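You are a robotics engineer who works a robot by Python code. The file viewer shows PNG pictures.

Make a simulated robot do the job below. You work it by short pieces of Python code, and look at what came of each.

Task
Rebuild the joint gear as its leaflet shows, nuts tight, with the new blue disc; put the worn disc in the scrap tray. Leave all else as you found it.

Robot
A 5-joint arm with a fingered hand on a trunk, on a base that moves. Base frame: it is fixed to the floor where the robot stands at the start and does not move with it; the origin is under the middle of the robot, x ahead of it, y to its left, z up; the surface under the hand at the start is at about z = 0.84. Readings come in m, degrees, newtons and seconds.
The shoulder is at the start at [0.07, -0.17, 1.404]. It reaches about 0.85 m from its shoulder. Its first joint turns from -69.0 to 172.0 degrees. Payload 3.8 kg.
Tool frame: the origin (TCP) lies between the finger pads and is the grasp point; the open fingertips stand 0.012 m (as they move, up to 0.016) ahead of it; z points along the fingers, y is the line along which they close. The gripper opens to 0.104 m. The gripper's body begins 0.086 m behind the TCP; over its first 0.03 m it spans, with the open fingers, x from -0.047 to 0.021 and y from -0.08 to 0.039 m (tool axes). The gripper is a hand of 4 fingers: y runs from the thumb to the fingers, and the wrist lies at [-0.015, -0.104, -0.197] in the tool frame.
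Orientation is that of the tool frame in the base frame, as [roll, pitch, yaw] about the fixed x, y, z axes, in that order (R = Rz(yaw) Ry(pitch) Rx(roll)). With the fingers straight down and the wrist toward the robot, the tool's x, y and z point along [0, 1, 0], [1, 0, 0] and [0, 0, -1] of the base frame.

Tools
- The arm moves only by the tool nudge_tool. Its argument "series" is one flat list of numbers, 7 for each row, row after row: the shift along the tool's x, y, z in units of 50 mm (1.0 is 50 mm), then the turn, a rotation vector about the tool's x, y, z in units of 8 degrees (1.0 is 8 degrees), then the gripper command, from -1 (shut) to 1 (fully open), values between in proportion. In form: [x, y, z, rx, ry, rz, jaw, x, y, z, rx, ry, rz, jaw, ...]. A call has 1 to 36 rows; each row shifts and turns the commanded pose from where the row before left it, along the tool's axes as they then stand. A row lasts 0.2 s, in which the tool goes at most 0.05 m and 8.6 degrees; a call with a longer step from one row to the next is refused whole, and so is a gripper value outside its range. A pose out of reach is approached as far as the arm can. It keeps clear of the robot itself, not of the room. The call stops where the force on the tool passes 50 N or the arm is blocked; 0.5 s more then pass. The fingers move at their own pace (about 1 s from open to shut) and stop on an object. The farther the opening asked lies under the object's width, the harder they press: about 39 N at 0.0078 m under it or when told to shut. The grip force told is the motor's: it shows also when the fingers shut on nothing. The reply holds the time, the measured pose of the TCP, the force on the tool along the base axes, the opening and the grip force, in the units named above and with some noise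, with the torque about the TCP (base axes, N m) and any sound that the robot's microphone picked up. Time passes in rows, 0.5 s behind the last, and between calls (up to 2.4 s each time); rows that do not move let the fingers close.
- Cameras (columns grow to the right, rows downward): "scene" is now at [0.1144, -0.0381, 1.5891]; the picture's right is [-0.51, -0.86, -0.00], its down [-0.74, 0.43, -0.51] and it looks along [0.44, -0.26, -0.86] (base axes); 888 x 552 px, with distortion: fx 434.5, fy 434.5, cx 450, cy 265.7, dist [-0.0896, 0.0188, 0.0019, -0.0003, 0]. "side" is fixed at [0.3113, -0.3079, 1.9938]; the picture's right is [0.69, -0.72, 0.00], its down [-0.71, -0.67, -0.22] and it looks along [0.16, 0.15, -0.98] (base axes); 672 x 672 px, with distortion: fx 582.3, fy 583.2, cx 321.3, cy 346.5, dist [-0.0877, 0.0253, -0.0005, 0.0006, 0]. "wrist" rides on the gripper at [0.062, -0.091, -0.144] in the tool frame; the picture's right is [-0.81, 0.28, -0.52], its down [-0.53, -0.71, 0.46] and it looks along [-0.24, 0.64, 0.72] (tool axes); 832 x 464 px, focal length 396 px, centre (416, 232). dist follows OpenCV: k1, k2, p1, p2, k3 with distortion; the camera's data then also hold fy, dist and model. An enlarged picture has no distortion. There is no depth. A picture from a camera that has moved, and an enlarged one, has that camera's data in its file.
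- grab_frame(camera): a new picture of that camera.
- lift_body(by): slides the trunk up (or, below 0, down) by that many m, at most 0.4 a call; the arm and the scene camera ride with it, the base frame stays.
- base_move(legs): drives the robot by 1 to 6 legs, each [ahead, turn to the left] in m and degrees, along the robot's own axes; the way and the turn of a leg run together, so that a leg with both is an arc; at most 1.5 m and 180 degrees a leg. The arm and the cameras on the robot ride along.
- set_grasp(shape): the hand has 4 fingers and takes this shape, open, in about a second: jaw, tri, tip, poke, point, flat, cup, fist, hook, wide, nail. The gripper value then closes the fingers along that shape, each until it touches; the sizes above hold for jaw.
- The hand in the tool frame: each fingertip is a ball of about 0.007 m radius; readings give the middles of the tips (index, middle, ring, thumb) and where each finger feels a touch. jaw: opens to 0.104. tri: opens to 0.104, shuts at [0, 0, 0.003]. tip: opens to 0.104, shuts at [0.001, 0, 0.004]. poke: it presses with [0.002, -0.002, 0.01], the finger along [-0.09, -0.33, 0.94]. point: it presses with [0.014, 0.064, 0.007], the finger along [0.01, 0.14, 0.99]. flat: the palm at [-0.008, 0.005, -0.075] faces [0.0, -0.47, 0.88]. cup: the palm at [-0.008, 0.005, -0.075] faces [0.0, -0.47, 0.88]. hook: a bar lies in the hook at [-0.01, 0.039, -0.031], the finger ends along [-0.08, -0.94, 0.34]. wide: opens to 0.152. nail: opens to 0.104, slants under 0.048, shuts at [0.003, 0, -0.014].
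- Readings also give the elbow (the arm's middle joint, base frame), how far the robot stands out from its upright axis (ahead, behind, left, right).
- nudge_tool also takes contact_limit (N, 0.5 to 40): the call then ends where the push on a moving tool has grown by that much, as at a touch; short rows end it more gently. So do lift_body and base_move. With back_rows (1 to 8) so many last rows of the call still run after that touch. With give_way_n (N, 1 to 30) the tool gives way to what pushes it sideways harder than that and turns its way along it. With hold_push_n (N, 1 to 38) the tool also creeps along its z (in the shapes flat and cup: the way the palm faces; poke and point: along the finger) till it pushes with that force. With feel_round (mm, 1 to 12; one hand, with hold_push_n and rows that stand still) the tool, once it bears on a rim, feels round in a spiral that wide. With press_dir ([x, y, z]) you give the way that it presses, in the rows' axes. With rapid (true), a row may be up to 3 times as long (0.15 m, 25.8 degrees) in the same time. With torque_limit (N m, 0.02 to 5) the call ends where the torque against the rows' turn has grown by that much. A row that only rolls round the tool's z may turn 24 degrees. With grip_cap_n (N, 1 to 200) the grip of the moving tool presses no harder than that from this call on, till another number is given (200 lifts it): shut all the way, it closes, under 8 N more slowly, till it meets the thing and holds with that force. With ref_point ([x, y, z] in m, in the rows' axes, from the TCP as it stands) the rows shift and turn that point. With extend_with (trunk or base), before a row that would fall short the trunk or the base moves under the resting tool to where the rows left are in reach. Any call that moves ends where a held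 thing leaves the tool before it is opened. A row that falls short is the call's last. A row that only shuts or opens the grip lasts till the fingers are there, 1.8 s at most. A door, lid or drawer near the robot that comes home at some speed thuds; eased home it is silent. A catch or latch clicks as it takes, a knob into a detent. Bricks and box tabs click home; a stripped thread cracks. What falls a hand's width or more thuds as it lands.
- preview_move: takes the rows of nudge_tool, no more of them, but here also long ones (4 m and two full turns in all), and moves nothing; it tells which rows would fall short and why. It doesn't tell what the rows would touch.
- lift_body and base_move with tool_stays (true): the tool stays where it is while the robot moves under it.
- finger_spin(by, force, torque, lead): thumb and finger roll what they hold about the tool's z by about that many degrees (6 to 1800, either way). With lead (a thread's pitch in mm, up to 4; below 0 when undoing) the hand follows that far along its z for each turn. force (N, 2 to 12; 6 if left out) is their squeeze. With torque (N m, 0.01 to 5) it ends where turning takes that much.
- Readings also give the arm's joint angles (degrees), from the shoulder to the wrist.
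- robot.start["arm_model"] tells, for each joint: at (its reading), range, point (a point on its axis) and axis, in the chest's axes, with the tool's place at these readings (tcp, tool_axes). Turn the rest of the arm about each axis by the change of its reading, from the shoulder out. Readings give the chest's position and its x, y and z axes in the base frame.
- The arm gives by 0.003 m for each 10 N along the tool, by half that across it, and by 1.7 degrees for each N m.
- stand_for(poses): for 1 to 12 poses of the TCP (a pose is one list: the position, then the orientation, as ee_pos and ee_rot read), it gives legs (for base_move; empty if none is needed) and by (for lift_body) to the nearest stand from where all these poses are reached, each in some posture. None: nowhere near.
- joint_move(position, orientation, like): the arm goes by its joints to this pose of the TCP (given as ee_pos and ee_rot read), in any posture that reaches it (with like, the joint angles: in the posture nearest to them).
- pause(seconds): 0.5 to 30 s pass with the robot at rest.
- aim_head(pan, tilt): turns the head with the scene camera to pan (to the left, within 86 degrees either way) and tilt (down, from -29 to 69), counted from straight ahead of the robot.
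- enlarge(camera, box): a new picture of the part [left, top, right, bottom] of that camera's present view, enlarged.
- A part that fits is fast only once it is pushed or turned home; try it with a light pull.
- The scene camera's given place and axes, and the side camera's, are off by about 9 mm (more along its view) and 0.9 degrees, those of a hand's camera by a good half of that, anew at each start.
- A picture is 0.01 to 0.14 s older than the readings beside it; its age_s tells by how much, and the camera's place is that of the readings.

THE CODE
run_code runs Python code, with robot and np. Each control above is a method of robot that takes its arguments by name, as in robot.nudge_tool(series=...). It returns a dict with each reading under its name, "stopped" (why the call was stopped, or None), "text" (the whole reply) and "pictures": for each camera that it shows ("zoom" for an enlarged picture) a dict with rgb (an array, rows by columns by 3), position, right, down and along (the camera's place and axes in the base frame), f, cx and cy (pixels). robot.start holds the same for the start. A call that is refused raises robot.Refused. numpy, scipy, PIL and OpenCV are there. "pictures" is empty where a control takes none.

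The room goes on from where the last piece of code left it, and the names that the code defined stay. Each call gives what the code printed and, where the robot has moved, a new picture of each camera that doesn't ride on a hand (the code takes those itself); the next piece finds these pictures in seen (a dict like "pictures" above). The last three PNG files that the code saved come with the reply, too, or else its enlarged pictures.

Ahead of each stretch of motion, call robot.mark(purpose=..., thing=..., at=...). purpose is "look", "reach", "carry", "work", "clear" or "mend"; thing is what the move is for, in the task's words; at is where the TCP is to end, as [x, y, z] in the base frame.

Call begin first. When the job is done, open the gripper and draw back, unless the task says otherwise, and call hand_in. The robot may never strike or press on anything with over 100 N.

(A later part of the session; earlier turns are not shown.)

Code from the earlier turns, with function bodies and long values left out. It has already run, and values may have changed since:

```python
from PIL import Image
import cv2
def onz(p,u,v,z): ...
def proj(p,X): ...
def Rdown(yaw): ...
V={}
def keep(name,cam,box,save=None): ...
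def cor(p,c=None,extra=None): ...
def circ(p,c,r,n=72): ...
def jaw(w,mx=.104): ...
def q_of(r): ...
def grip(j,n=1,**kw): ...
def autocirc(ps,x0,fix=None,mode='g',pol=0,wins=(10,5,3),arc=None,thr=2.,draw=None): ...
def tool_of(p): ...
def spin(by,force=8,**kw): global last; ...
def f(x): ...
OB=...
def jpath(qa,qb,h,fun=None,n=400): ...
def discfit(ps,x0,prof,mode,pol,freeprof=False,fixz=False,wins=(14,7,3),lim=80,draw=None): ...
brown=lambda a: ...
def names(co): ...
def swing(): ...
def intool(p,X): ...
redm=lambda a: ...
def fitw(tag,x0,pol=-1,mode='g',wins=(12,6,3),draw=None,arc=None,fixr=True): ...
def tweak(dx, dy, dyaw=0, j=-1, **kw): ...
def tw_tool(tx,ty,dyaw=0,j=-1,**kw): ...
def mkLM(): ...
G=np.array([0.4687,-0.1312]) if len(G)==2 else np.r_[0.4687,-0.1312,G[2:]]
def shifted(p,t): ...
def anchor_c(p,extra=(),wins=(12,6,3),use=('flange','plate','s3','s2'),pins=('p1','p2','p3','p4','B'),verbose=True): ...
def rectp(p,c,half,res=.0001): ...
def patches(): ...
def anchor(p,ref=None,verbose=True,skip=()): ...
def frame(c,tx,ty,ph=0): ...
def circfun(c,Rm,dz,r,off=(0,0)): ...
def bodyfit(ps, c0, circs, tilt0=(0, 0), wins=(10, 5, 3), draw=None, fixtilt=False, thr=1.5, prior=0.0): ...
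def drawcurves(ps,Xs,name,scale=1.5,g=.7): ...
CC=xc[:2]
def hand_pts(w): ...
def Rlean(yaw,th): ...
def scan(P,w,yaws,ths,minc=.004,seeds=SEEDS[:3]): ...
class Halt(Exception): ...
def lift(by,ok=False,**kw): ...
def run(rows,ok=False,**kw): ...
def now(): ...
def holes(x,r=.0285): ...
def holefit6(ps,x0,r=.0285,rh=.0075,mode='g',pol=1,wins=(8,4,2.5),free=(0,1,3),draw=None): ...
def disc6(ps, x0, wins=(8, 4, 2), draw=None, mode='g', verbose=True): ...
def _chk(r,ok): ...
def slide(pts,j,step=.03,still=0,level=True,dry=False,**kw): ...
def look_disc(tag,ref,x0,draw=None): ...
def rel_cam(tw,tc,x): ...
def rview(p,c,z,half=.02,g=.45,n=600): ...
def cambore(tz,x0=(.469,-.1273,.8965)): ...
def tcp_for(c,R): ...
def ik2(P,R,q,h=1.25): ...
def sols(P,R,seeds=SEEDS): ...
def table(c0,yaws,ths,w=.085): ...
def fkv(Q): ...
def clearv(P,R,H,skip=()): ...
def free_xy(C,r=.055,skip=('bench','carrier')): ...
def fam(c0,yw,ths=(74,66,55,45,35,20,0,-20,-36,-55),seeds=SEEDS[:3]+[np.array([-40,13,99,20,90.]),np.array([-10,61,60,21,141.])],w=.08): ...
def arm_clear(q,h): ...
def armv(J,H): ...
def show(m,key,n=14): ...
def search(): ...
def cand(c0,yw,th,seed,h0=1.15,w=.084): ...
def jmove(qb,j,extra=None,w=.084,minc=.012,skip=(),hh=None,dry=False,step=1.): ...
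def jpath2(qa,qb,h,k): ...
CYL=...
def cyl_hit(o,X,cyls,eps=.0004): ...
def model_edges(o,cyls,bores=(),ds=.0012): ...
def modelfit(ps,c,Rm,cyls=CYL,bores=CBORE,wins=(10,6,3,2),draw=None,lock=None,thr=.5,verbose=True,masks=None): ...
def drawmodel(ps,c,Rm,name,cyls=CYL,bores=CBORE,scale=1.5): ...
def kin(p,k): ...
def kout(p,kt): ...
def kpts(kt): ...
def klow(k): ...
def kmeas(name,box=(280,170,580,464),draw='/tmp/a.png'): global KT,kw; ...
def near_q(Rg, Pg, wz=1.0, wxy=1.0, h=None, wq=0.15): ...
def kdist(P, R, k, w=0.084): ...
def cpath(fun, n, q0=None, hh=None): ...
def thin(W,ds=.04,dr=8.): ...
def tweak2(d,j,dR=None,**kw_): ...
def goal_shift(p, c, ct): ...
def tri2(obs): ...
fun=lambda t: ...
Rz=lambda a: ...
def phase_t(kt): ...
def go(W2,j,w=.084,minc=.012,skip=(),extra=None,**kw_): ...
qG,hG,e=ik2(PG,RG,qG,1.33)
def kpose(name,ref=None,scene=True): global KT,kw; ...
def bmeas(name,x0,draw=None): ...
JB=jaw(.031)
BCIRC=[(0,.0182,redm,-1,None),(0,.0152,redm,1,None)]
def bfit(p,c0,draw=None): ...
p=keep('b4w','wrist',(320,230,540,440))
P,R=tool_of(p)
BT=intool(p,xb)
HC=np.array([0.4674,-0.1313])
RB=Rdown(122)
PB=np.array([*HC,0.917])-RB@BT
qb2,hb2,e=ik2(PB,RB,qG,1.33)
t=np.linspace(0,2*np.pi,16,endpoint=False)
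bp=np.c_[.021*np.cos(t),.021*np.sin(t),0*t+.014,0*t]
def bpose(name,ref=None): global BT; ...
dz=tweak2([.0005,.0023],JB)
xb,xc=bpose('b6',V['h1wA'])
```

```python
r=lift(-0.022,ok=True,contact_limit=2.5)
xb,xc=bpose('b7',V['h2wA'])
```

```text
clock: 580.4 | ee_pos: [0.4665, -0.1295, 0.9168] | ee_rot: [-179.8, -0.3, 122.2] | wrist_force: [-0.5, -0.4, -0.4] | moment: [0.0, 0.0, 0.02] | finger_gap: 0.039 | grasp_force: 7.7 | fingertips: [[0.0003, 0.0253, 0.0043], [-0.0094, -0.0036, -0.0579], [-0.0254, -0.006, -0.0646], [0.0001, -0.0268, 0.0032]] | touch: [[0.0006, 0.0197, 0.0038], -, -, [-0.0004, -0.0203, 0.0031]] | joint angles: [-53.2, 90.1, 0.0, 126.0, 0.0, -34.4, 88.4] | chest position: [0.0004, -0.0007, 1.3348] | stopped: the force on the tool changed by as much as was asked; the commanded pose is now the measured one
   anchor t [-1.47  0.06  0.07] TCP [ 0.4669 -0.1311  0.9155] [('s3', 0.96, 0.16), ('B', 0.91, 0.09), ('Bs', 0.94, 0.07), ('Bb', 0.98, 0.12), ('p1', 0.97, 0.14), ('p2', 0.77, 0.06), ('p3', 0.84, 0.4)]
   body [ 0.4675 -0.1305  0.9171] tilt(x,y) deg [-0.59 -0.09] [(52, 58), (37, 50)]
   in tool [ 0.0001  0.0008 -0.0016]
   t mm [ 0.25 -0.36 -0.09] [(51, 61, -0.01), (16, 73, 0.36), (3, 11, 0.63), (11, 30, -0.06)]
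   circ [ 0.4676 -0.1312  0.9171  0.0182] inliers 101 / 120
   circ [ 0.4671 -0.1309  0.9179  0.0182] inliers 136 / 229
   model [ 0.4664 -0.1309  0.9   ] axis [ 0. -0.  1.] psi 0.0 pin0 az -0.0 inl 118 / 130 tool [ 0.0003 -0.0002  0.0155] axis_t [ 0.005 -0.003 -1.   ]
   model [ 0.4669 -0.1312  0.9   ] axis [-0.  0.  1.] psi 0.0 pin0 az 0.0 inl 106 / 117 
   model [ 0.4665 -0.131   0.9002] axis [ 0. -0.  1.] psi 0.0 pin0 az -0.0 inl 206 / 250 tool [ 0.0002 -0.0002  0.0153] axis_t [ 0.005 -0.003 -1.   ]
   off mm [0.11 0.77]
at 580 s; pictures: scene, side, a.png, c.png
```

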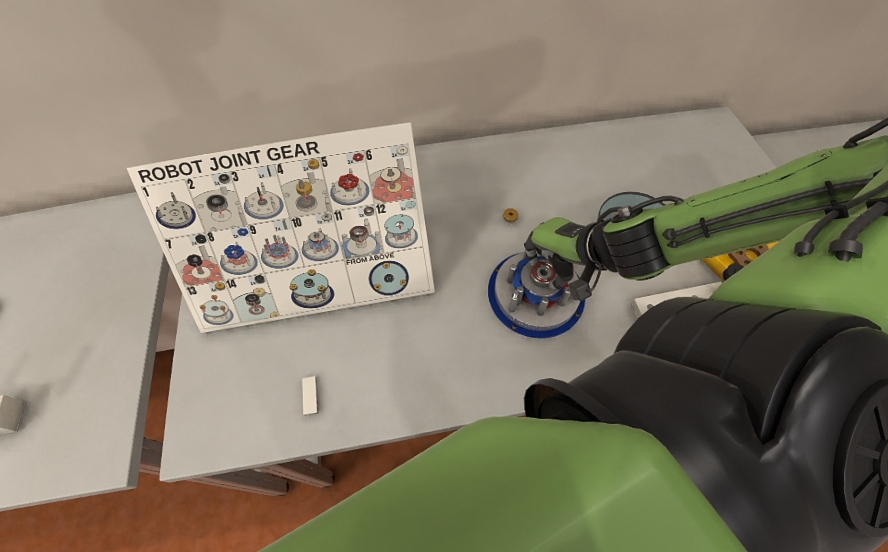

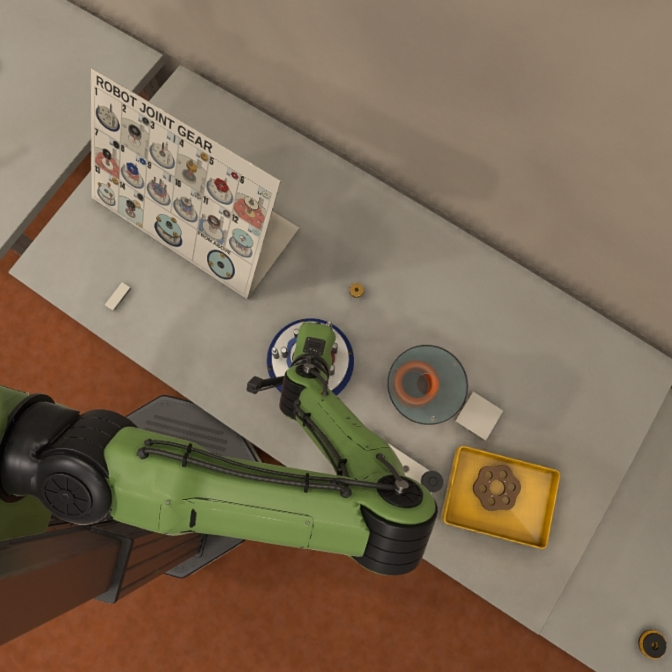

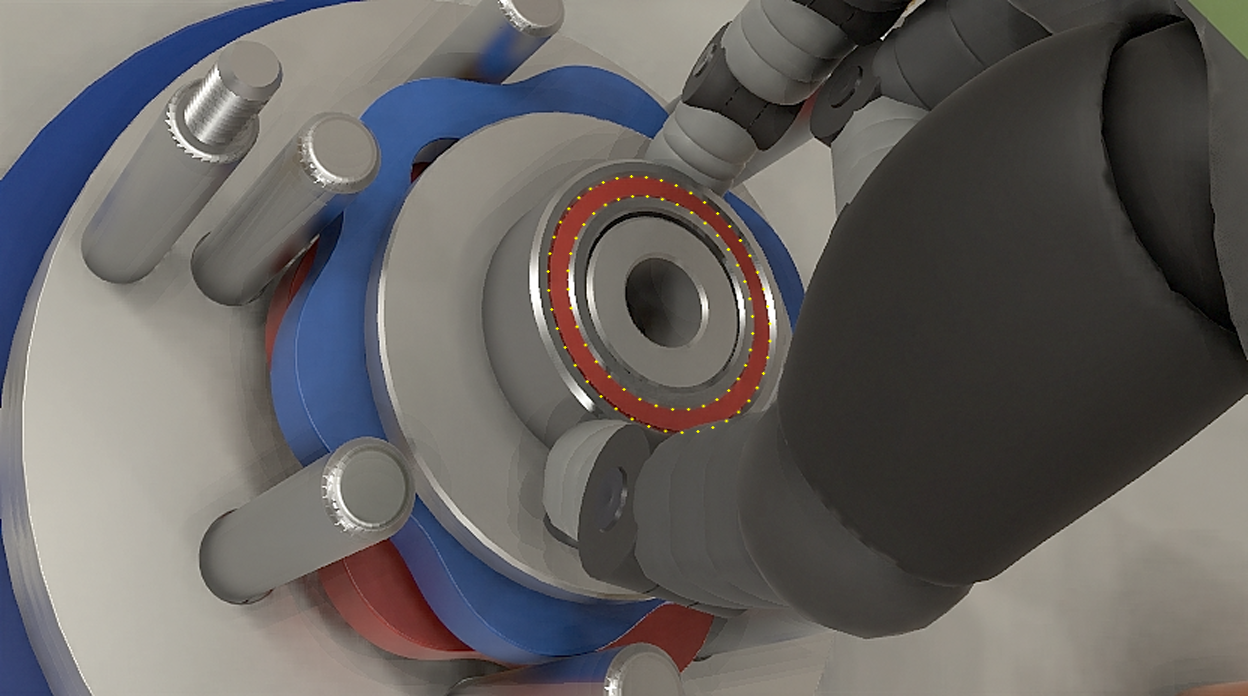

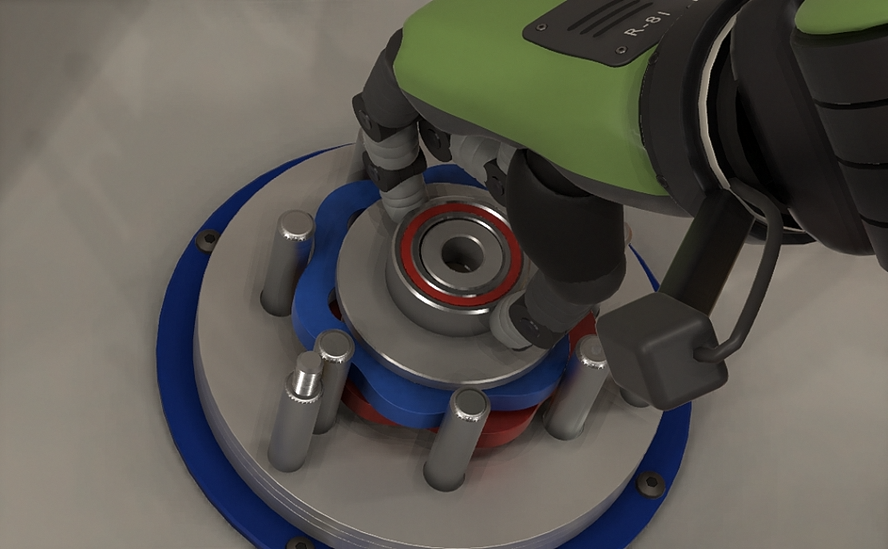

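```python
robot.mark(purpose='work',thing='top bearing (centre it)',at=[0.4685,-0.1315,0.916])
dz=tweak2([.0018,-.0001],JB)
HC=np.array([0.4689,-0.1312])
xb,xc=bpose('b8',V['h2wA'])
```

```text
tweak2 dz mm 0.41
clock: 581.1 | ee_pos: [0.4691, -0.1307, 0.9186] | ee_rot: [-179.8, -0.3, 122.2] | wrist_force: [0.2, -0.2, -1.1] | moment: [0.01, -0.02, -0.02] | finger_gap: 0.0384 | grasp_force: 7.6 | fingertips: [[0.0003, 0.0253, 0.0043], [-0.0094, -0.0036, -0.0579], [-0.0254, -0.006, -0.0646], [0.0001, -0.0268, 0.0032]] | touch: [[0.0011, 0.0201, 0.0038], -, -, [0.0002, -0.0209, 0.0035]] | joint angles: [-53.2, 90.6, 0.0, 125.9, 0.0, -34.3, 88.9] | joints allow a turn about the tool's z of: [0.0, 0.0] | chest position: [0.0001, -0.0007, 1.3349]
   anchor t [-0.11 -0.09 -1.15] TCP [ 0.4677 -0.1306  0.9152] [('s3', 0.97, 0.21), ('B', 0.92, 0.1), ('Bs', 0.94, 0.06), ('Bb', 0.98, 0.14), ('p1', 0.96, 0.15), ('p2', 0.78, 0.07), ('p3', 0.85, 0.45)]
   body [ 0.4683 -0.1302  0.9169] tilt(x,y) deg [-0.2   0.04] [(50, 56), (38, 50)]
   in tool [ 0.      0.0007 -0.0017]
   t mm [ 0.11 -0.51 -1.47] [(46, 62, 0.01), (17, 78, 0.42), (3, 13, 0.6), (12, 30, 0.01)]
   circ [ 0.4684 -0.1308  0.9169  0.0182] inliers 99 / 120
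   circ [ 0.4678 -0.1305  0.9178  0.0182] inliers 132 / 230
   model [ 0.4691 -0.1309  0.9   ] axis [0. 0. 1.] psi 0.0 pin0 az 0.0 inl 71 / 114 tool [-0.001   0.001   0.0152] axis_t [ 0.004 -0.004 -1.   ]
   model [ 0.4696 -0.1318  0.9   ] axis [ 0. -0.  1.] psi 0.0 pin0 az -0.0 inl 94 / 110 
   model [ 0.4686 -0.1314  0.9016] axis [0. 0. 1.] psi 0.0 pin0 az -0.0 inl 156 / 218 tool [-0.0012  0.0004  0.0136] axis_t [ 0.004 -0.004 -1.   ]
   off mm [-0.55  1.03]
at 581 s; pictures: scene, side, a.png, c.png
```

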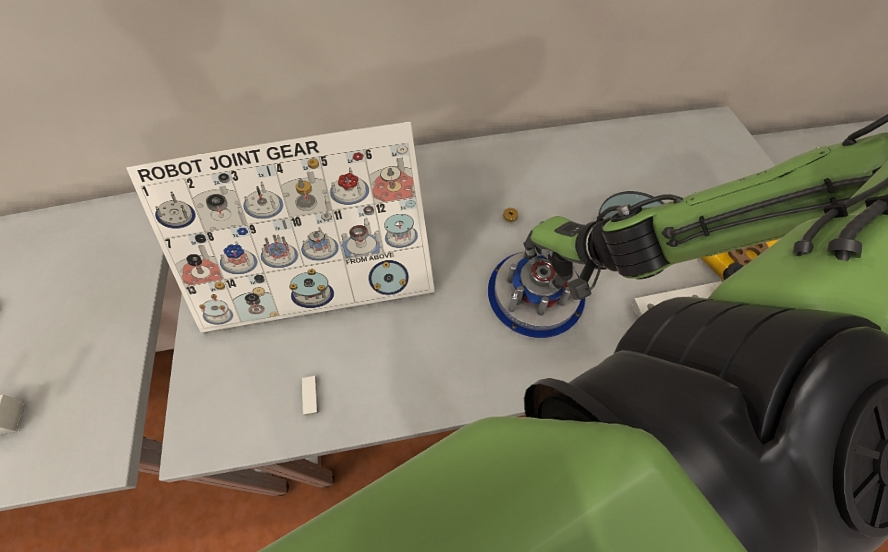

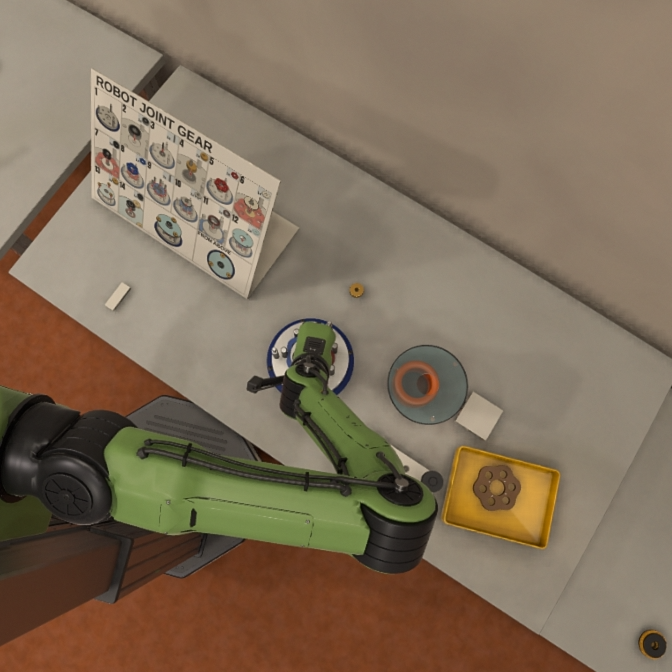

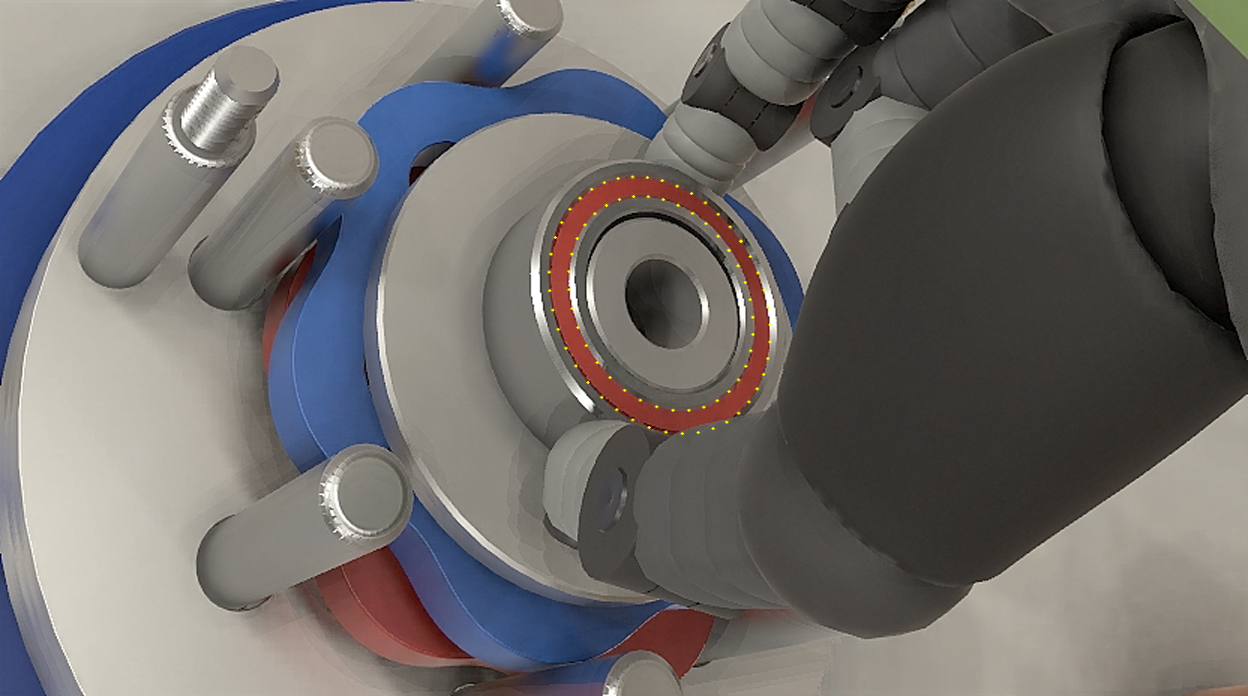

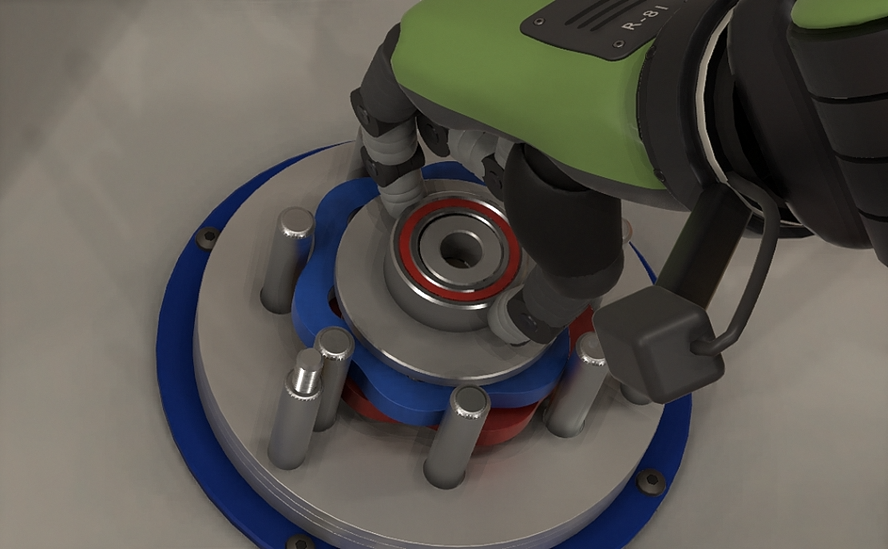

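```python
robot.mark(purpose='clear',thing='top bearing',at=[0.468,-0.131,0.955])
run([[0,0,0,0,0,0,jaw(w)] for w in (.039,.044,.052)])
lift(0.039)
pA=keep('b9wA','wrist',(230,150,630,430),'/tmp/a.png');qa=anchor(pA,V['h1wA']);x=autocirc([qa],[*HC,.917,.0182],fix={3:.0182},mode=redm,pol=-1)
print(list(V.keys()))
for k,p_ in V.items():
    if p_.get('cam')=='wrist':
        P,R=tool_of(p_)
        if abs(R[2,2])<.8 and not k.startswith('k'): print(k,P.round(3),R[:,2].round(2),R[:,1].round(2))
pcv=keep('cv0s','side',(380,335,478,433),'/tmp/b.png')
```

```text
clock: 582.6 | ee_pos: [0.4691, -0.1295, 0.9175] | ee_rot: [-179.8, -0.3, 122.2] | wrist_force: [0.6, -0.3, 0.1] | mean force: [-0.18, 0.0, -0.2] | moment: [-0.02, -0.02, 0.02] | finger_gap: 0.0511 | grasp_force: 0.2 | fingertips: [[0.0007, 0.0319, 0.0042], [-0.0087, -0.0043, -0.0481], [-0.0256, -0.0068, -0.0563], [-0.0007, -0.0339, 0.0026]] | joint angles: [-53.2, 90.8, 0.0, 125.9, 0.0, -34.4, 89.1] | joints allow a turn about the tool's z of: [0.0, 0.0] | chest position: [0.0002, 0.0007, 1.3344]
clock: 583.7 | ee_pos: [0.4676, -0.1305, 0.9536] | ee_rot: [-179.8, -0.2, 122.1] | wrist_force: [0.2, 0.4, 0.2] | moment: [0.03, -0.02, 0.0] | finger_gap: 0.0511 | grasp_force: 0.2 | fingertips: [[0.0007, 0.0319, 0.0042], [-0.0088, -0.0034, -0.046], [-0.0244, -0.0061, -0.0551], [-0.0007, -0.0339, 0.0026]] | joint angles: [-53.2, 90.8, 0.0, 126.0, 0.0, -34.6, 89.1] | chest position: [0.0009, -0.0003, 1.3722]
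   anchor t [-0.79 -0.09 -0.36] TCP [ 0.4682 -0.1307  0.9542] [('B', 0.89, 0.06), ('Bs', 0.9, 0.1), ('Bb', 0.98, 0.01), ('p1', 0.95, 0.2), ('p2', 0.8, 0.06), ('p3', 0.88, 0.46)]
   circ [ 0.4685 -0.1304  0.9172  0.0182] inliers 97 / 111
['s0_gear', 's0_disc', 's0_ring', 's0_rack', 'c0_gear', 'c0_disc', 'c0_rack', 'c0_ring', 'w0_gear', 'w0_disc', 'w0_rack', 'w0_knob', 'w1', 'w1_gear', 'w1_disc', 'c1_gear', 'w1_tips', 'w1_leaf', 's1_rack', 'c1_thumb', 'w1_thumb', 'c1_hub', 'w1_nutB', 'w2_gear', 'w2_all', 'c2_gear', 'w2_tips', 'w2_thumb', 'c2_tips', 'w3_gear', 'c3_gear', 'w3_hub', 'w4_hub', 'c4_hub', 'w5_hub', 'c5_hub', 'w5_sh', 'c5_sh', 'c5_leaf14', 'c5_leaf3', 'c5_leaf7', 'c5_leaf10', 'w6_hub', 'c6_hub', 'w7_hub', 'c7_hub', 'w8_hub', 'c8_hub', 'w9_hub', 'c9_hub', 'w9_sh', 'c9_sh', 'w10_sh', 'c10_sh', 'w11_hub', 'c11_hub', 'c11_z', 'w11_z', 'c12_z', 'w12_z', 'c13_hub', 'w13_hub', 'c14_hub', 'w14_hub', 'w15_sh', 'c15_sh', 'w15_bore', 'w15_end', 'c15_end', 'w16_all', 'w16_sh', 's16_rack', 'w16_gear', 'w16_rack', 's16_gear', 'c16_gear', 'w16_end', 'w16_hub', 'w17_end', 'w18_hub', 'w19_hub', 'w20_nut', 'w20_all', 'w20_gear', 'w20_far', 'w20_near', 'w21_nut', 'w22_nut', 'w23_nut', 'w24_nut', 'w25_nut', 'w25_z', 'c25_z', 'w26_nut', 'w27_stud', 'w28_nut', 'w29_nut', 'w30_nut', 'w31_nut', 'w32_nut', 'w33_nut', 'w34_nut', 'w35_nut', 'w36_nut', 'w37_nut', 'w38_nut', 'w39_nut', 'w40_nut', 'w40_all', 'c40_gear', 's40_gear', 'w41_all', 'c41_gear', 'c41_th', 'c41_fi', 'c41_ring', 'w42_all', 'w42_gear', 's42_gear', 'w43_gear', 'c43_gear', 'w44_gear', 'c44_gear', 'w45_gear', 'c45_gear', 'w46_all', 'c46_cov', 's46_cov', 'cv1', 'cv1s', 'cv2', 'cv2s', 'cv3', 'cv3s', 'cv4s', 'g1s', 'g1c', 'lf', 'lf2', 'lf3', 'nd_s', 'nd_c', 'b1w', 'b1c', 'b2w', 'b3w', 'b4w', 'b5w', 'g2s', 'b6w', 'g2c', 'b7w',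 'g3c', 'g3s', 'b8w', 'h1w', 'h2w', 'h3w', 'h3wb', 'h1wA', 'h2wA', 'h3wA', 'h4w', 'h4wA', 'h5w', 'h5wA', 'h5c', 'h5cA', 'h6w', 'h7w', 'h7c', 'h8w', 'h8c', 'm1s', 'm1w', 'm1c', 'm2s', 'm2w', 'm2g', 'm2gA', 'h7wA', 'w1w', 'w1wA', 'w2w', 'w2wA', 'w2c', 'w3w', 'w3wA', 'w3c', 'w4w', 'w4wA', 'w4c', 'w5w', 'w5wA', 'r1s', 'r1c', 'r2s', 'r2c', 'w6w', 'w7w', 'n1w', 'n2w', 'n3w', 'r3s', 'r3c', 'r3cA', 'r2cA', 'n4w', 'n5w', 'n5c', 'n5wA', 'n6w', 'n6wA', 'n7w', 'n7wA', 'n7c', 'n8w', 'n8wA', 'n8c', 'n9w', 'n9wA', 'n9c', 'n10w', 'n10wA', 'n10c', 'n11w', 'n11wA', 'n11c', 'n12w', 'n12wA', 'n12c', 'n12z', 'n12zA', 'n13w', 'n13wA', 'n13z', 'n13zA', 'n14w', 'n14wA', 'n14z', 'n14zA', 'n15w', 'n15wA', 'k1s', 'k1c', 'n15c', 'n16w', 'n16wA', 'n16c', 'n17w', 'n17wA', 'n17c', 'n18w', 'n18wA', 'n19w', 'n19wA', 'k2w', 'k2c', 'g4s', 'k2z', 'k5w', 'k6w', 'k7w', 'k8w', 'k9w', 'k10w', 'k11w', 'k12w', 'k13w', 'k14w', 'k15w', 'k16w', 'k16s', 'k17w', 'k17s', 'k18w', 'k19w', 'k20w', 'k21w', 'k22w', 'k22s', 'k23w', 'k23s', 'k23c', 'g24s', 'g24c', 'k24w', 'k25w', 'k26w', 'k27w', 'k28w', 'k29w', 'k30w', 'k31w', 'k32w', 'k32wA', 'k32c', 'k33wA', 'k33c', 'k34wA', 'k35wA', 'k35c', 'k36wA', 'k37wA', 'k37c', 'k38wA', 'k38c', 'b0s', 'g39s', 'g39c', 'b5wA', 'b5c', 'b6wA', 'b6c', 'b7wA', 'b7c', 'b8wA', 'b8c', 'b9wA']
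w42_all [ 0.384 -0.183  0.972] [0.68 0.73 0.03] [ 0.02  0.03 -1.  ]
w42_gear [ 0.384 -0.183  0.972] [0.68 0.73 0.03] [ 0.02  0.03 -1.  ]
w43_gear [ 0.385 -0.184  0.917] [0.68 0.73 0.03] [ 0.02  0.03 -1.  ]
w44_gear [ 0.41  -0.159  0.915] [0.74 0.67 0.03] [ 0.02  0.02 -1.  ]
w45_gear [ 0.41  -0.159  0.928] [0.74 0.67 0.04] [ 0.03  0.02 -1.  ]
w46_all [ 0.512 -0.331  0.977] [ 0.82  0.49 -0.28] [-0.24 -0.14 -0.96]
at 584 s; pictures: scene, side, a.png, b.png
```

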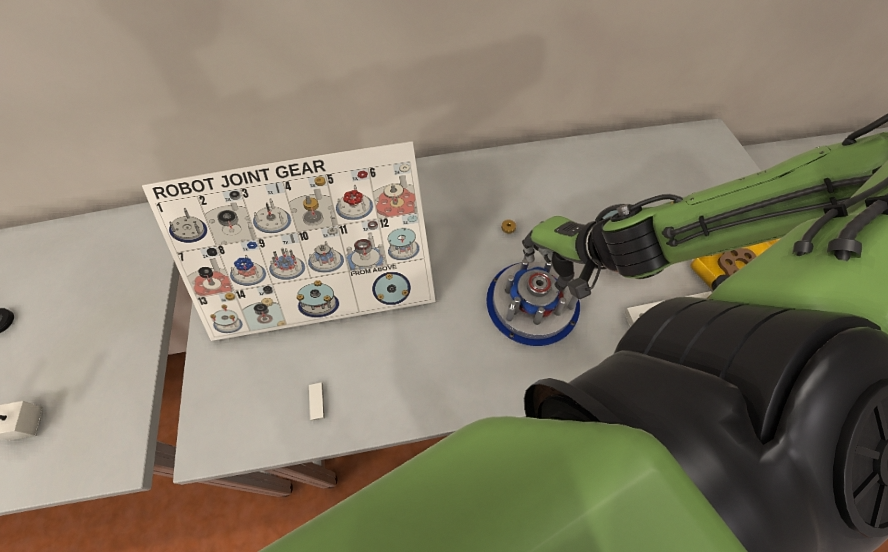

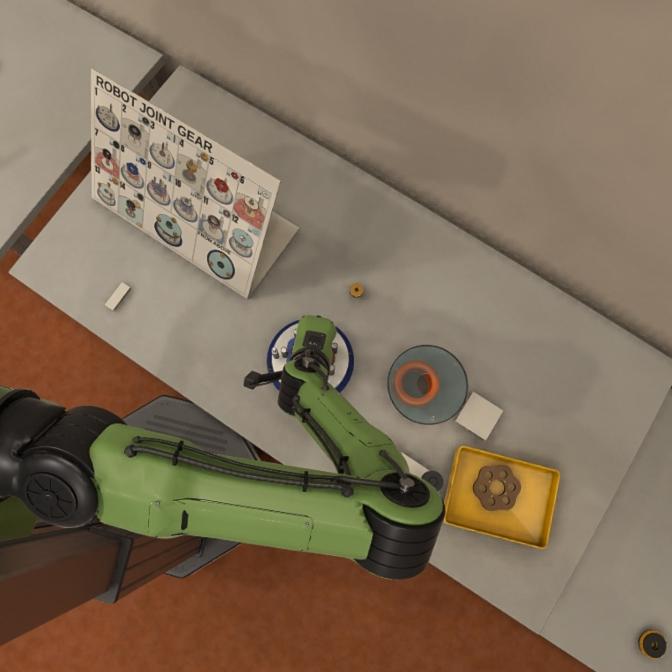

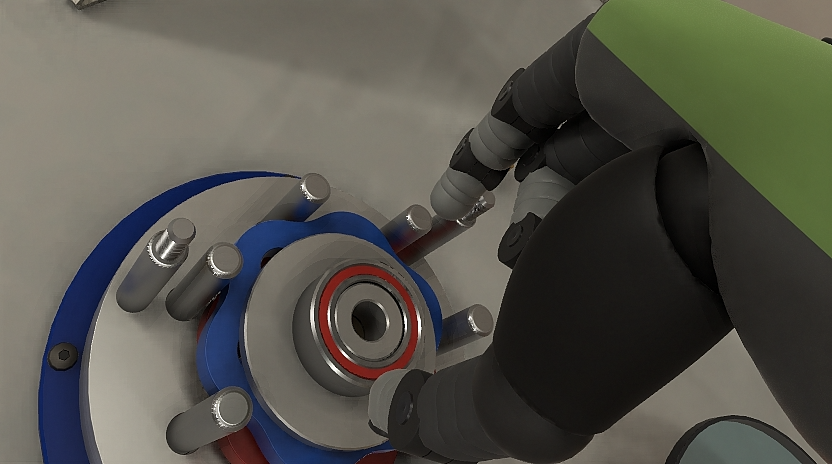

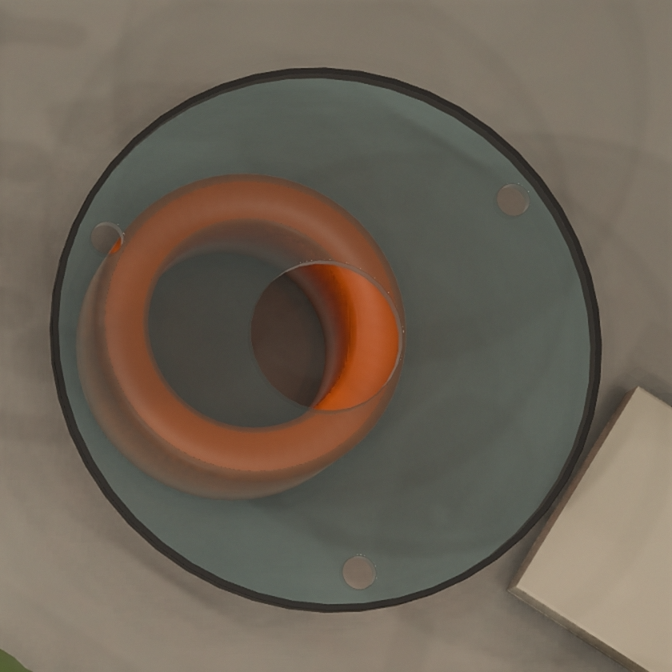

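```python
def montage(keys,name,cols=2,w=660):
    ims=[cv2.resize((255*(np.asarray(V[k]['rgb'])/255.)**.75).astype(np.uint8),(w,int(w*np.asarray(V[k]['rgb']).shape[0]/np.asarray(V[k]['rgb']).shape[1])),interpolation=cv2.INTER_AREA) for k in keys]
    rows=[]
    for i in range(0,len(ims),cols):
        r=ims[i:i+cols];H=max(x.shape[0] for x in r);r=[np.pad(x,((0,H-x.shape[0]),(0,0),(0,0))) for x in r];r+= [np.zeros_like(r[0])]*(cols-len(r));rows.append(np.hstack(r))
    Image.fromarray(np.vstack(rows)).save(name)
montage(['c41_gear','w41_all','w44_gear','c44_gear','w45_gear','c45_gear'],'/tmp/a.png')
montage(['w46_all','c46_cov','c0_gear','s0_gear'],'/tmp/b.png')
pl=keep('lf4','scene',(135,135,445,345),'/tmp/c.png')
```

```text
at 584 s; pictures: a.png, b.png, c.png
```

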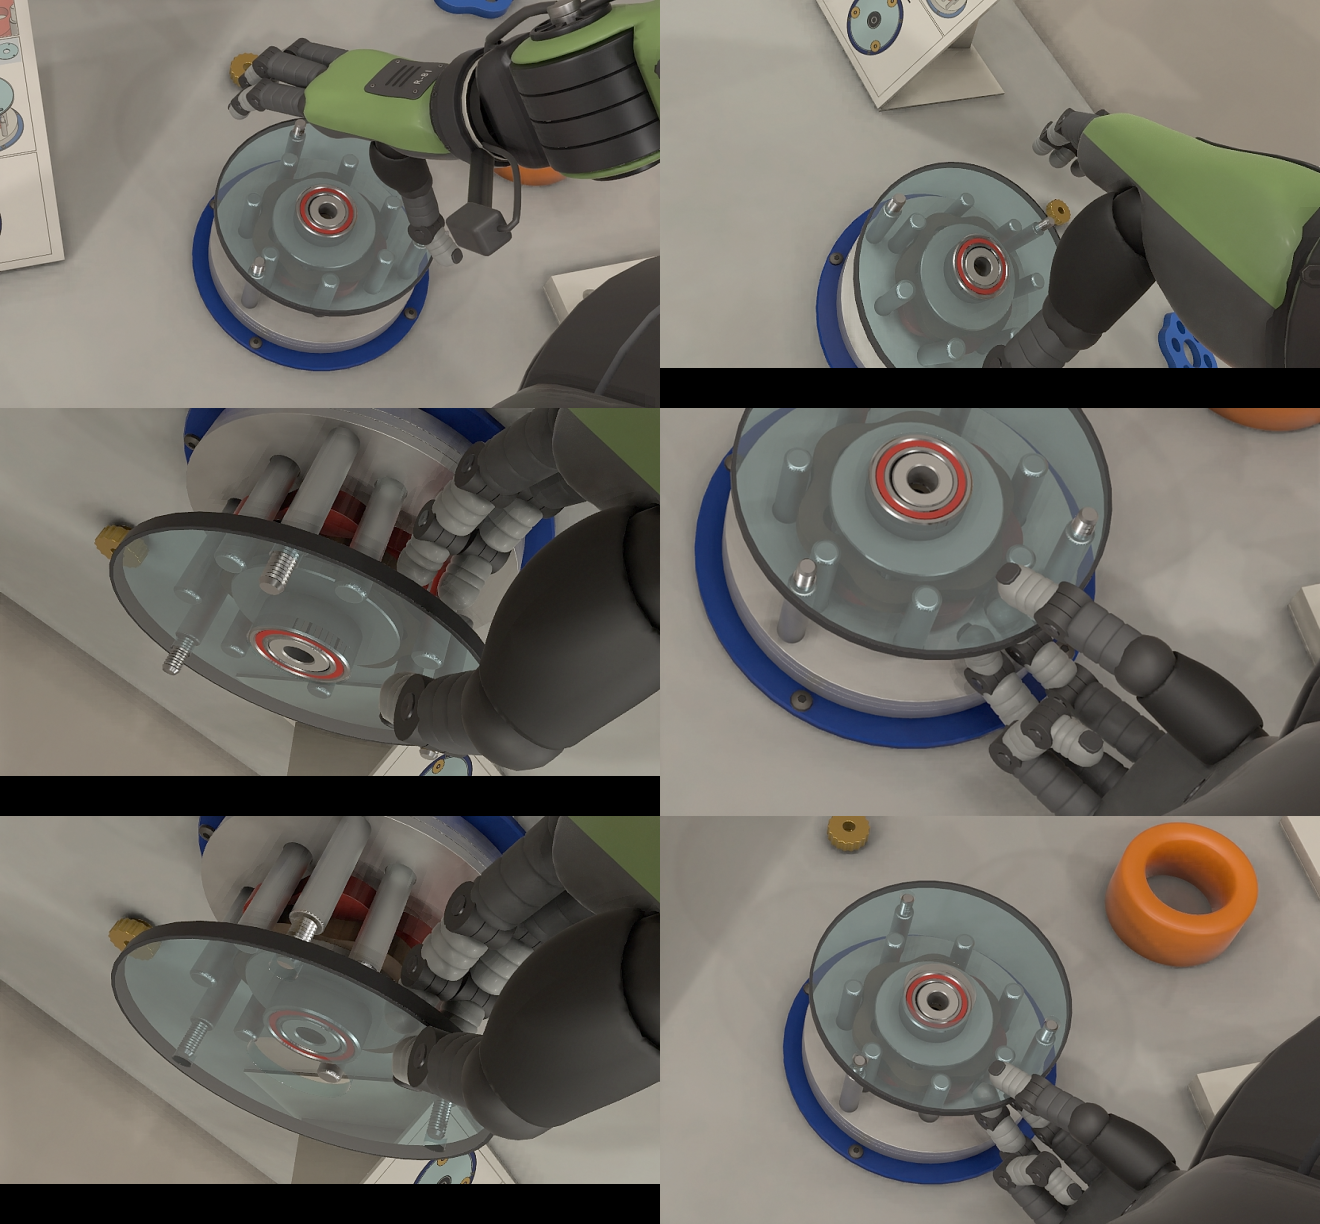

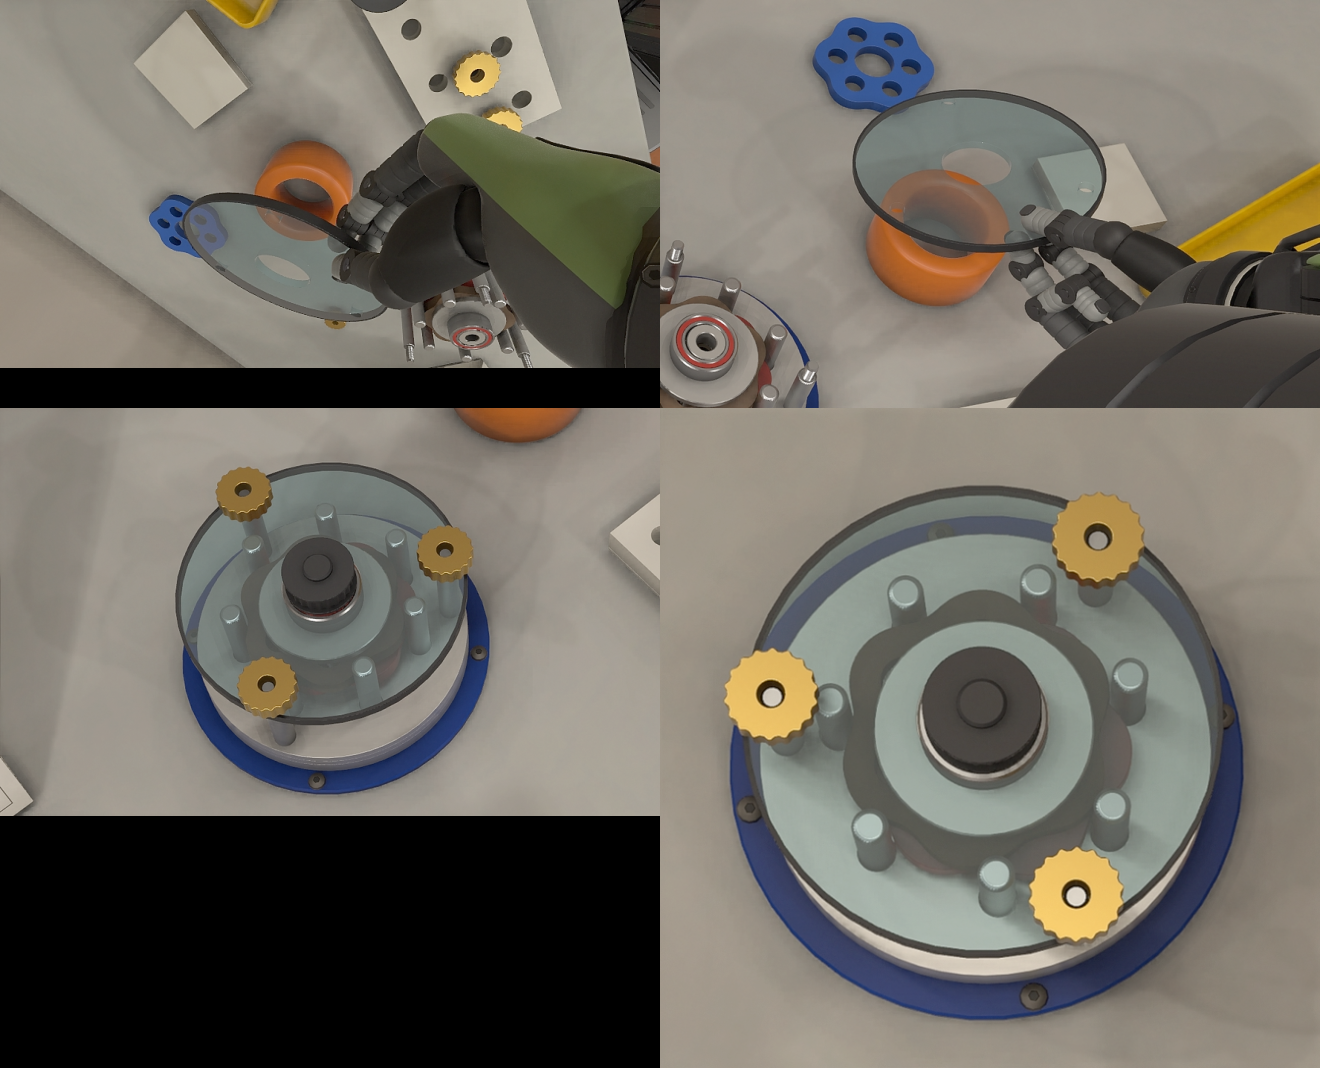

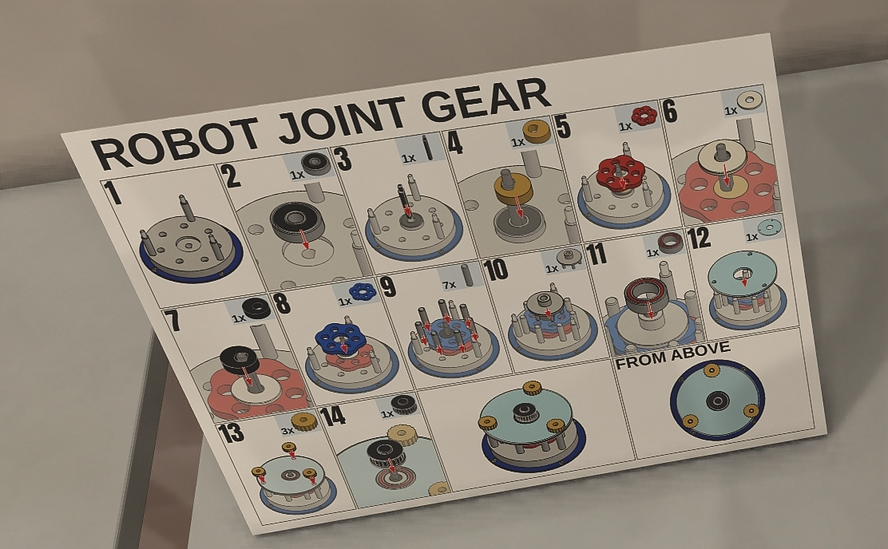

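```python
def crop(p,c,half,scale,g=.6):
    u=proj(cor(p),np.array([c]))[0];im=np.asarray(p['rgb']);M=np.array([[scale,0,half*scale-scale*u[0]],[0,scale,half*scale-scale*u[1]]])
    return cv2.warpAffine((255*(im/255.)**g).astype(np.uint8),M,(int(2*half*scale),)*2,flags=cv2.INTER_CUBIC),M
ims=[]
for k in ('r1s','r3s','g24s','g39s'):
    p_=V[k];sc=p_['f']/V['g24s']['f'];im,M=crop(p_,[0.469,-0.1312,.89],60*sc,5/sc);im=cv2.resize(im,(600,600));im2=im.copy()
    for z,col in ((.896,(255,255,0)),(.887,(0,255,255)),(.885,(255,0,255)),(.876,(0,255,0)),(.867,(255,255,255))):
        for u in circ(p_,np.array([0.4689,-0.1312,z]),.0061,40): 
            v=M@np.r_[u,1];cv2.circle(im2,(int(v[0]),int(v[1])),1,col,-1)
    ims.append(np.vstack([im,im2]))
Image.fromarray(np.hstack(ims)).resize((1600,800)).save('/tmp/a.png')
xo=autocirc([pcv],[*CC[:2],.8955,.0735],fix={2:.8955},pol=0,wins=(8,4,2));xh=autocirc([pcv],[*CC[:2],.8955,.022],fix={2:.8955},wins=(10,5,3))
HL=[autocirc([pcv],[*onz(cor(pcv),u,v,.8955)[:3],.0045],fix={2:.8955},wins=(5,3,2),thr=.7) for u,v in ((107,238),(513,199),(359,572))]
HL=np.array(HL);c=HL[:,:2].mean(0);print(c,np.linalg.norm(HL[:,:2]-c,axis=1),np.degrees(np.arctan2(*(HL[:,:2]-c).T[::-1])))
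S3=np.array([[0.5347,-0.1198],[0.4261,-0.0803],[0.446,-0.1942]]);c=S3.mean(0);print(c,np.linalg.norm(S3-c,axis=1),np.degrees(np.arctan2(*(S3-c).T[::-1])))
drawcurves([pcv],[circfun(x[:3],np.eye(3),0,x[3])(np.linspace(0,6.28,int(20+x[3]*2000))) for x in [xo,xh,*HL]],'/tmp/b.png')
```

```text
circ [ 0.5816 -0.3331  0.8955  0.0743] inliers 61 / 117
   circ [ 0.5825 -0.3332  0.8955  0.0211] inliers 71 / 88
   circ [ 0.5597 -0.2704  0.8955  0.0046] inliers 86 / 108
   circ [ 0.6479 -0.3461  0.8955  0.0045] inliers 96 / 117
   circ [ 0.5386 -0.3834  0.8955  0.0045] inliers 117 / 120
[ 0.5821 -0.3333] [0.0668 0.0671 0.0663] [ 109.5762  -10.987  -130.9392]
[ 0.4689 -0.1314] [0.0668 0.0667 0.0668] [  10.0312  129.9522 -110.071 ]
at 584 s; pictures: a.png, b.png
```

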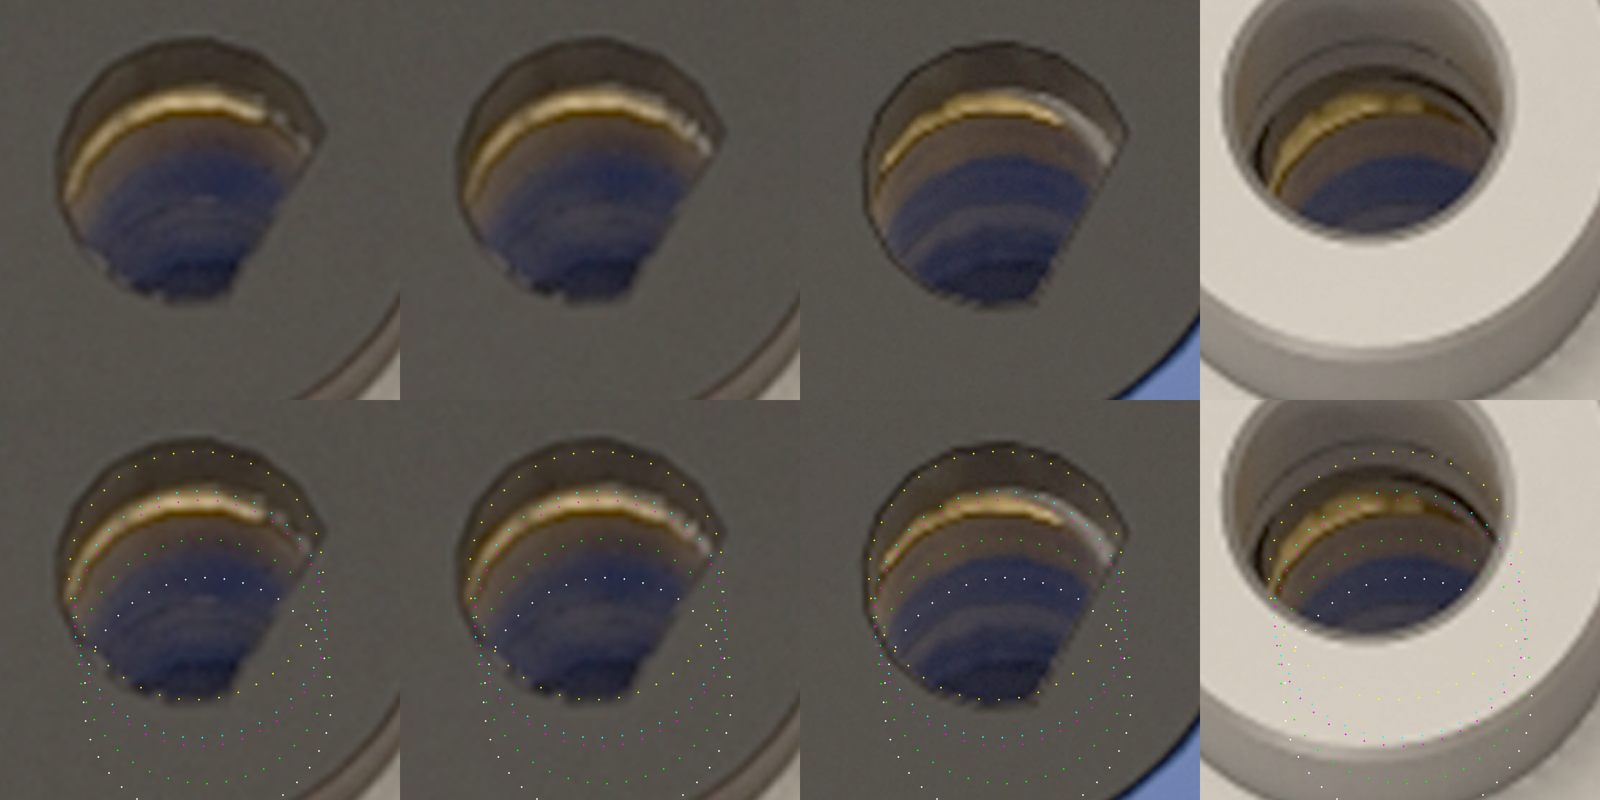

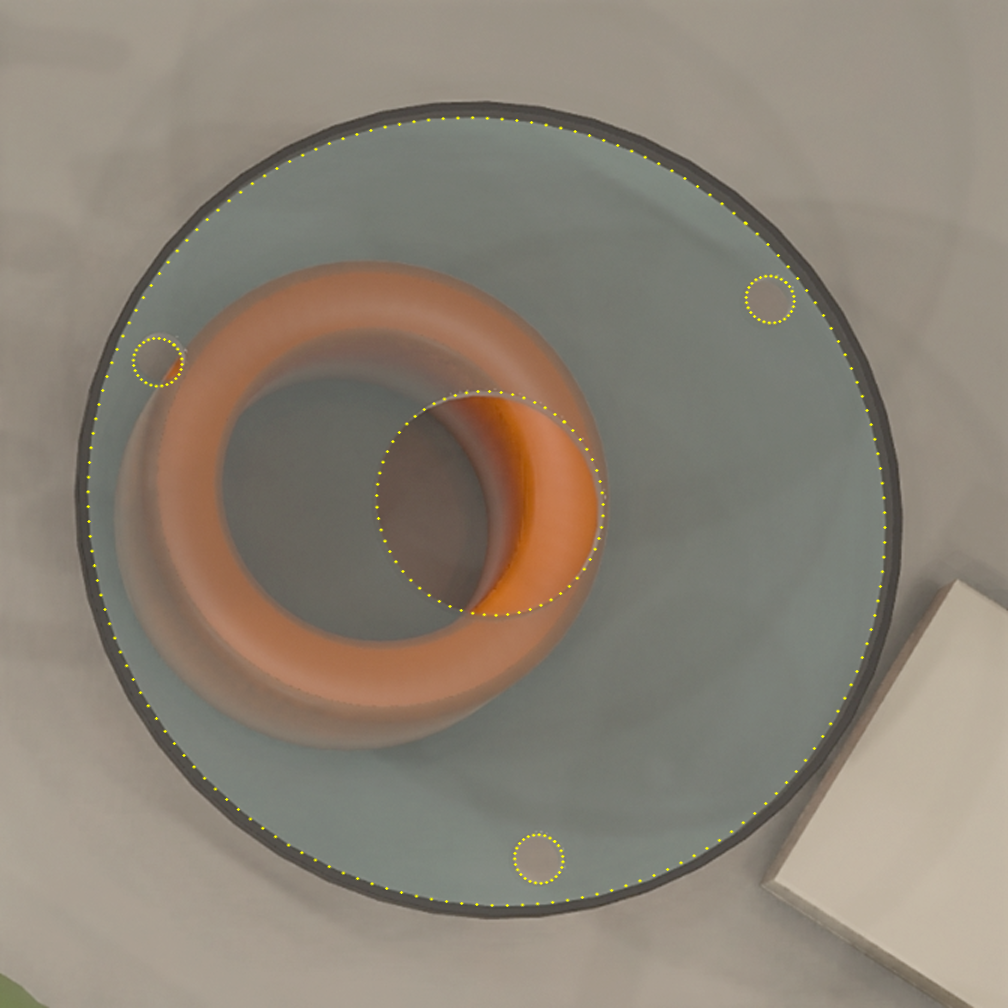

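```python
CC=np.array([0.5824,-0.3333]);GC=np.array([0.4689,-0.1313]);RGRIP=(0.0213+0.0761)/2
uv=lambda a:np.array([np.cos(np.radians(a)),np.sin(np.radians(a))])
for yp in (125,130,135,140,145):
    P1=np.r_[CC+RGRIP*uv(yp-90),.8957];P2=np.r_[GC+RGRIP*uv(yp+20.8-90),.927]
    q1,h1,e1=ik2(P1,Rdown(yp),[-60,105,85,5,95],1.25);q2,h2,e2=ik2(P2,Rdown(yp+20.8),[-50,95,105,5,65],1.33)
    print(yp,q1.round(1),round(h1,3),round(e1,2),'|',q2.round(1),round(h2,3),round(e2,2))
```

```text
125 [-52.8  95.4  76.9  16.1  91.5] 1.306 0.0 | [-51.6 105.2 119.7 -14.   84.7] 1.315 0.0
130 [-52.8  95.8  75.9  20.1  87.9] 1.303 0.0 | [-51.8 105.9 118.7 -10.1  81.3] 1.315 0.0
135 [-52.9  96.4  74.8  24.2  84.4] 1.299 0.0 | [-52.1 106.7 117.8  -6.2  78. ] 1.315 0.0
140 [-53.2  97.1  73.7  28.2  81.1] 1.295 0.0 | [-52.4 107.7 116.8  -2.4  74.8] 1.315 0.0
145 [-53.6  97.9  72.7  32.2  77.8] 1.29 0.0 | [-52.9 108.9 115.9   1.2  71.6] 1.314 0.0
at 584 s; pictures: none, as the robot has not moved
```

```python
YP=138.;PC=np.r_[CC+RGRIP*uv(YP-90),.8957];qC,hC,e=ik2(PC,Rdown(YP),[-53,97,74,27,82],1.3)
robot.mark(purpose='reach',thing='cover',at=PC.round(4).tolist())
JCo=jaw(.072)
go(jpath(q_of(last),qC,last['chest position'][2]),JCo,w=.072)
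lift(-(now()[0][2]-0.918))
p=keep('cv5w','wrist',(150,130,750,464),'/tmp/a.png')
u=proj(cor(dict(robot.grab_frame(camera='scene')['pictures']['scene'],cam='scene')),np.array([[*CC,.895]]))[0]
pc=keep('cv5c','scene',(u[0]-75,u[1]-55,u[0]+75,u[1]+45),'/tmp/c.png');print(last['fingertips'])
```

```text
path 6 {'gear': 0.013, 'cover': 0.035, 'studA': 0.004, 'studC': 0.014} end [ 0.615  -0.2971  0.9717]
Traceback (most recent call last):
  File "code232", line 4, in <module>
    go(jpath(q_of(last),qC,last['chest position'][2]),JCo,w=.072)
    ~~^^^^^^^^^^^^^^^^^^^^^^^^^^^^^^^^^^^^^^^^^^^^^^^^^^^^^^^^^^^
  File "code212", line 2, in go
    pc_=path_clear(W2,w,skip=skip,extra=extra);print('   path',len(W2)-1,pc_,'end',W2[-1][0].round(4));assert not pc_ or min(pc_.values())>minc
                                                                                                              ^^^^^^^^^^^^^^^^^^^^^^^^^^^^^^^^^
AssertionError
at 584 s; pictures: none, as the robot has not moved
```

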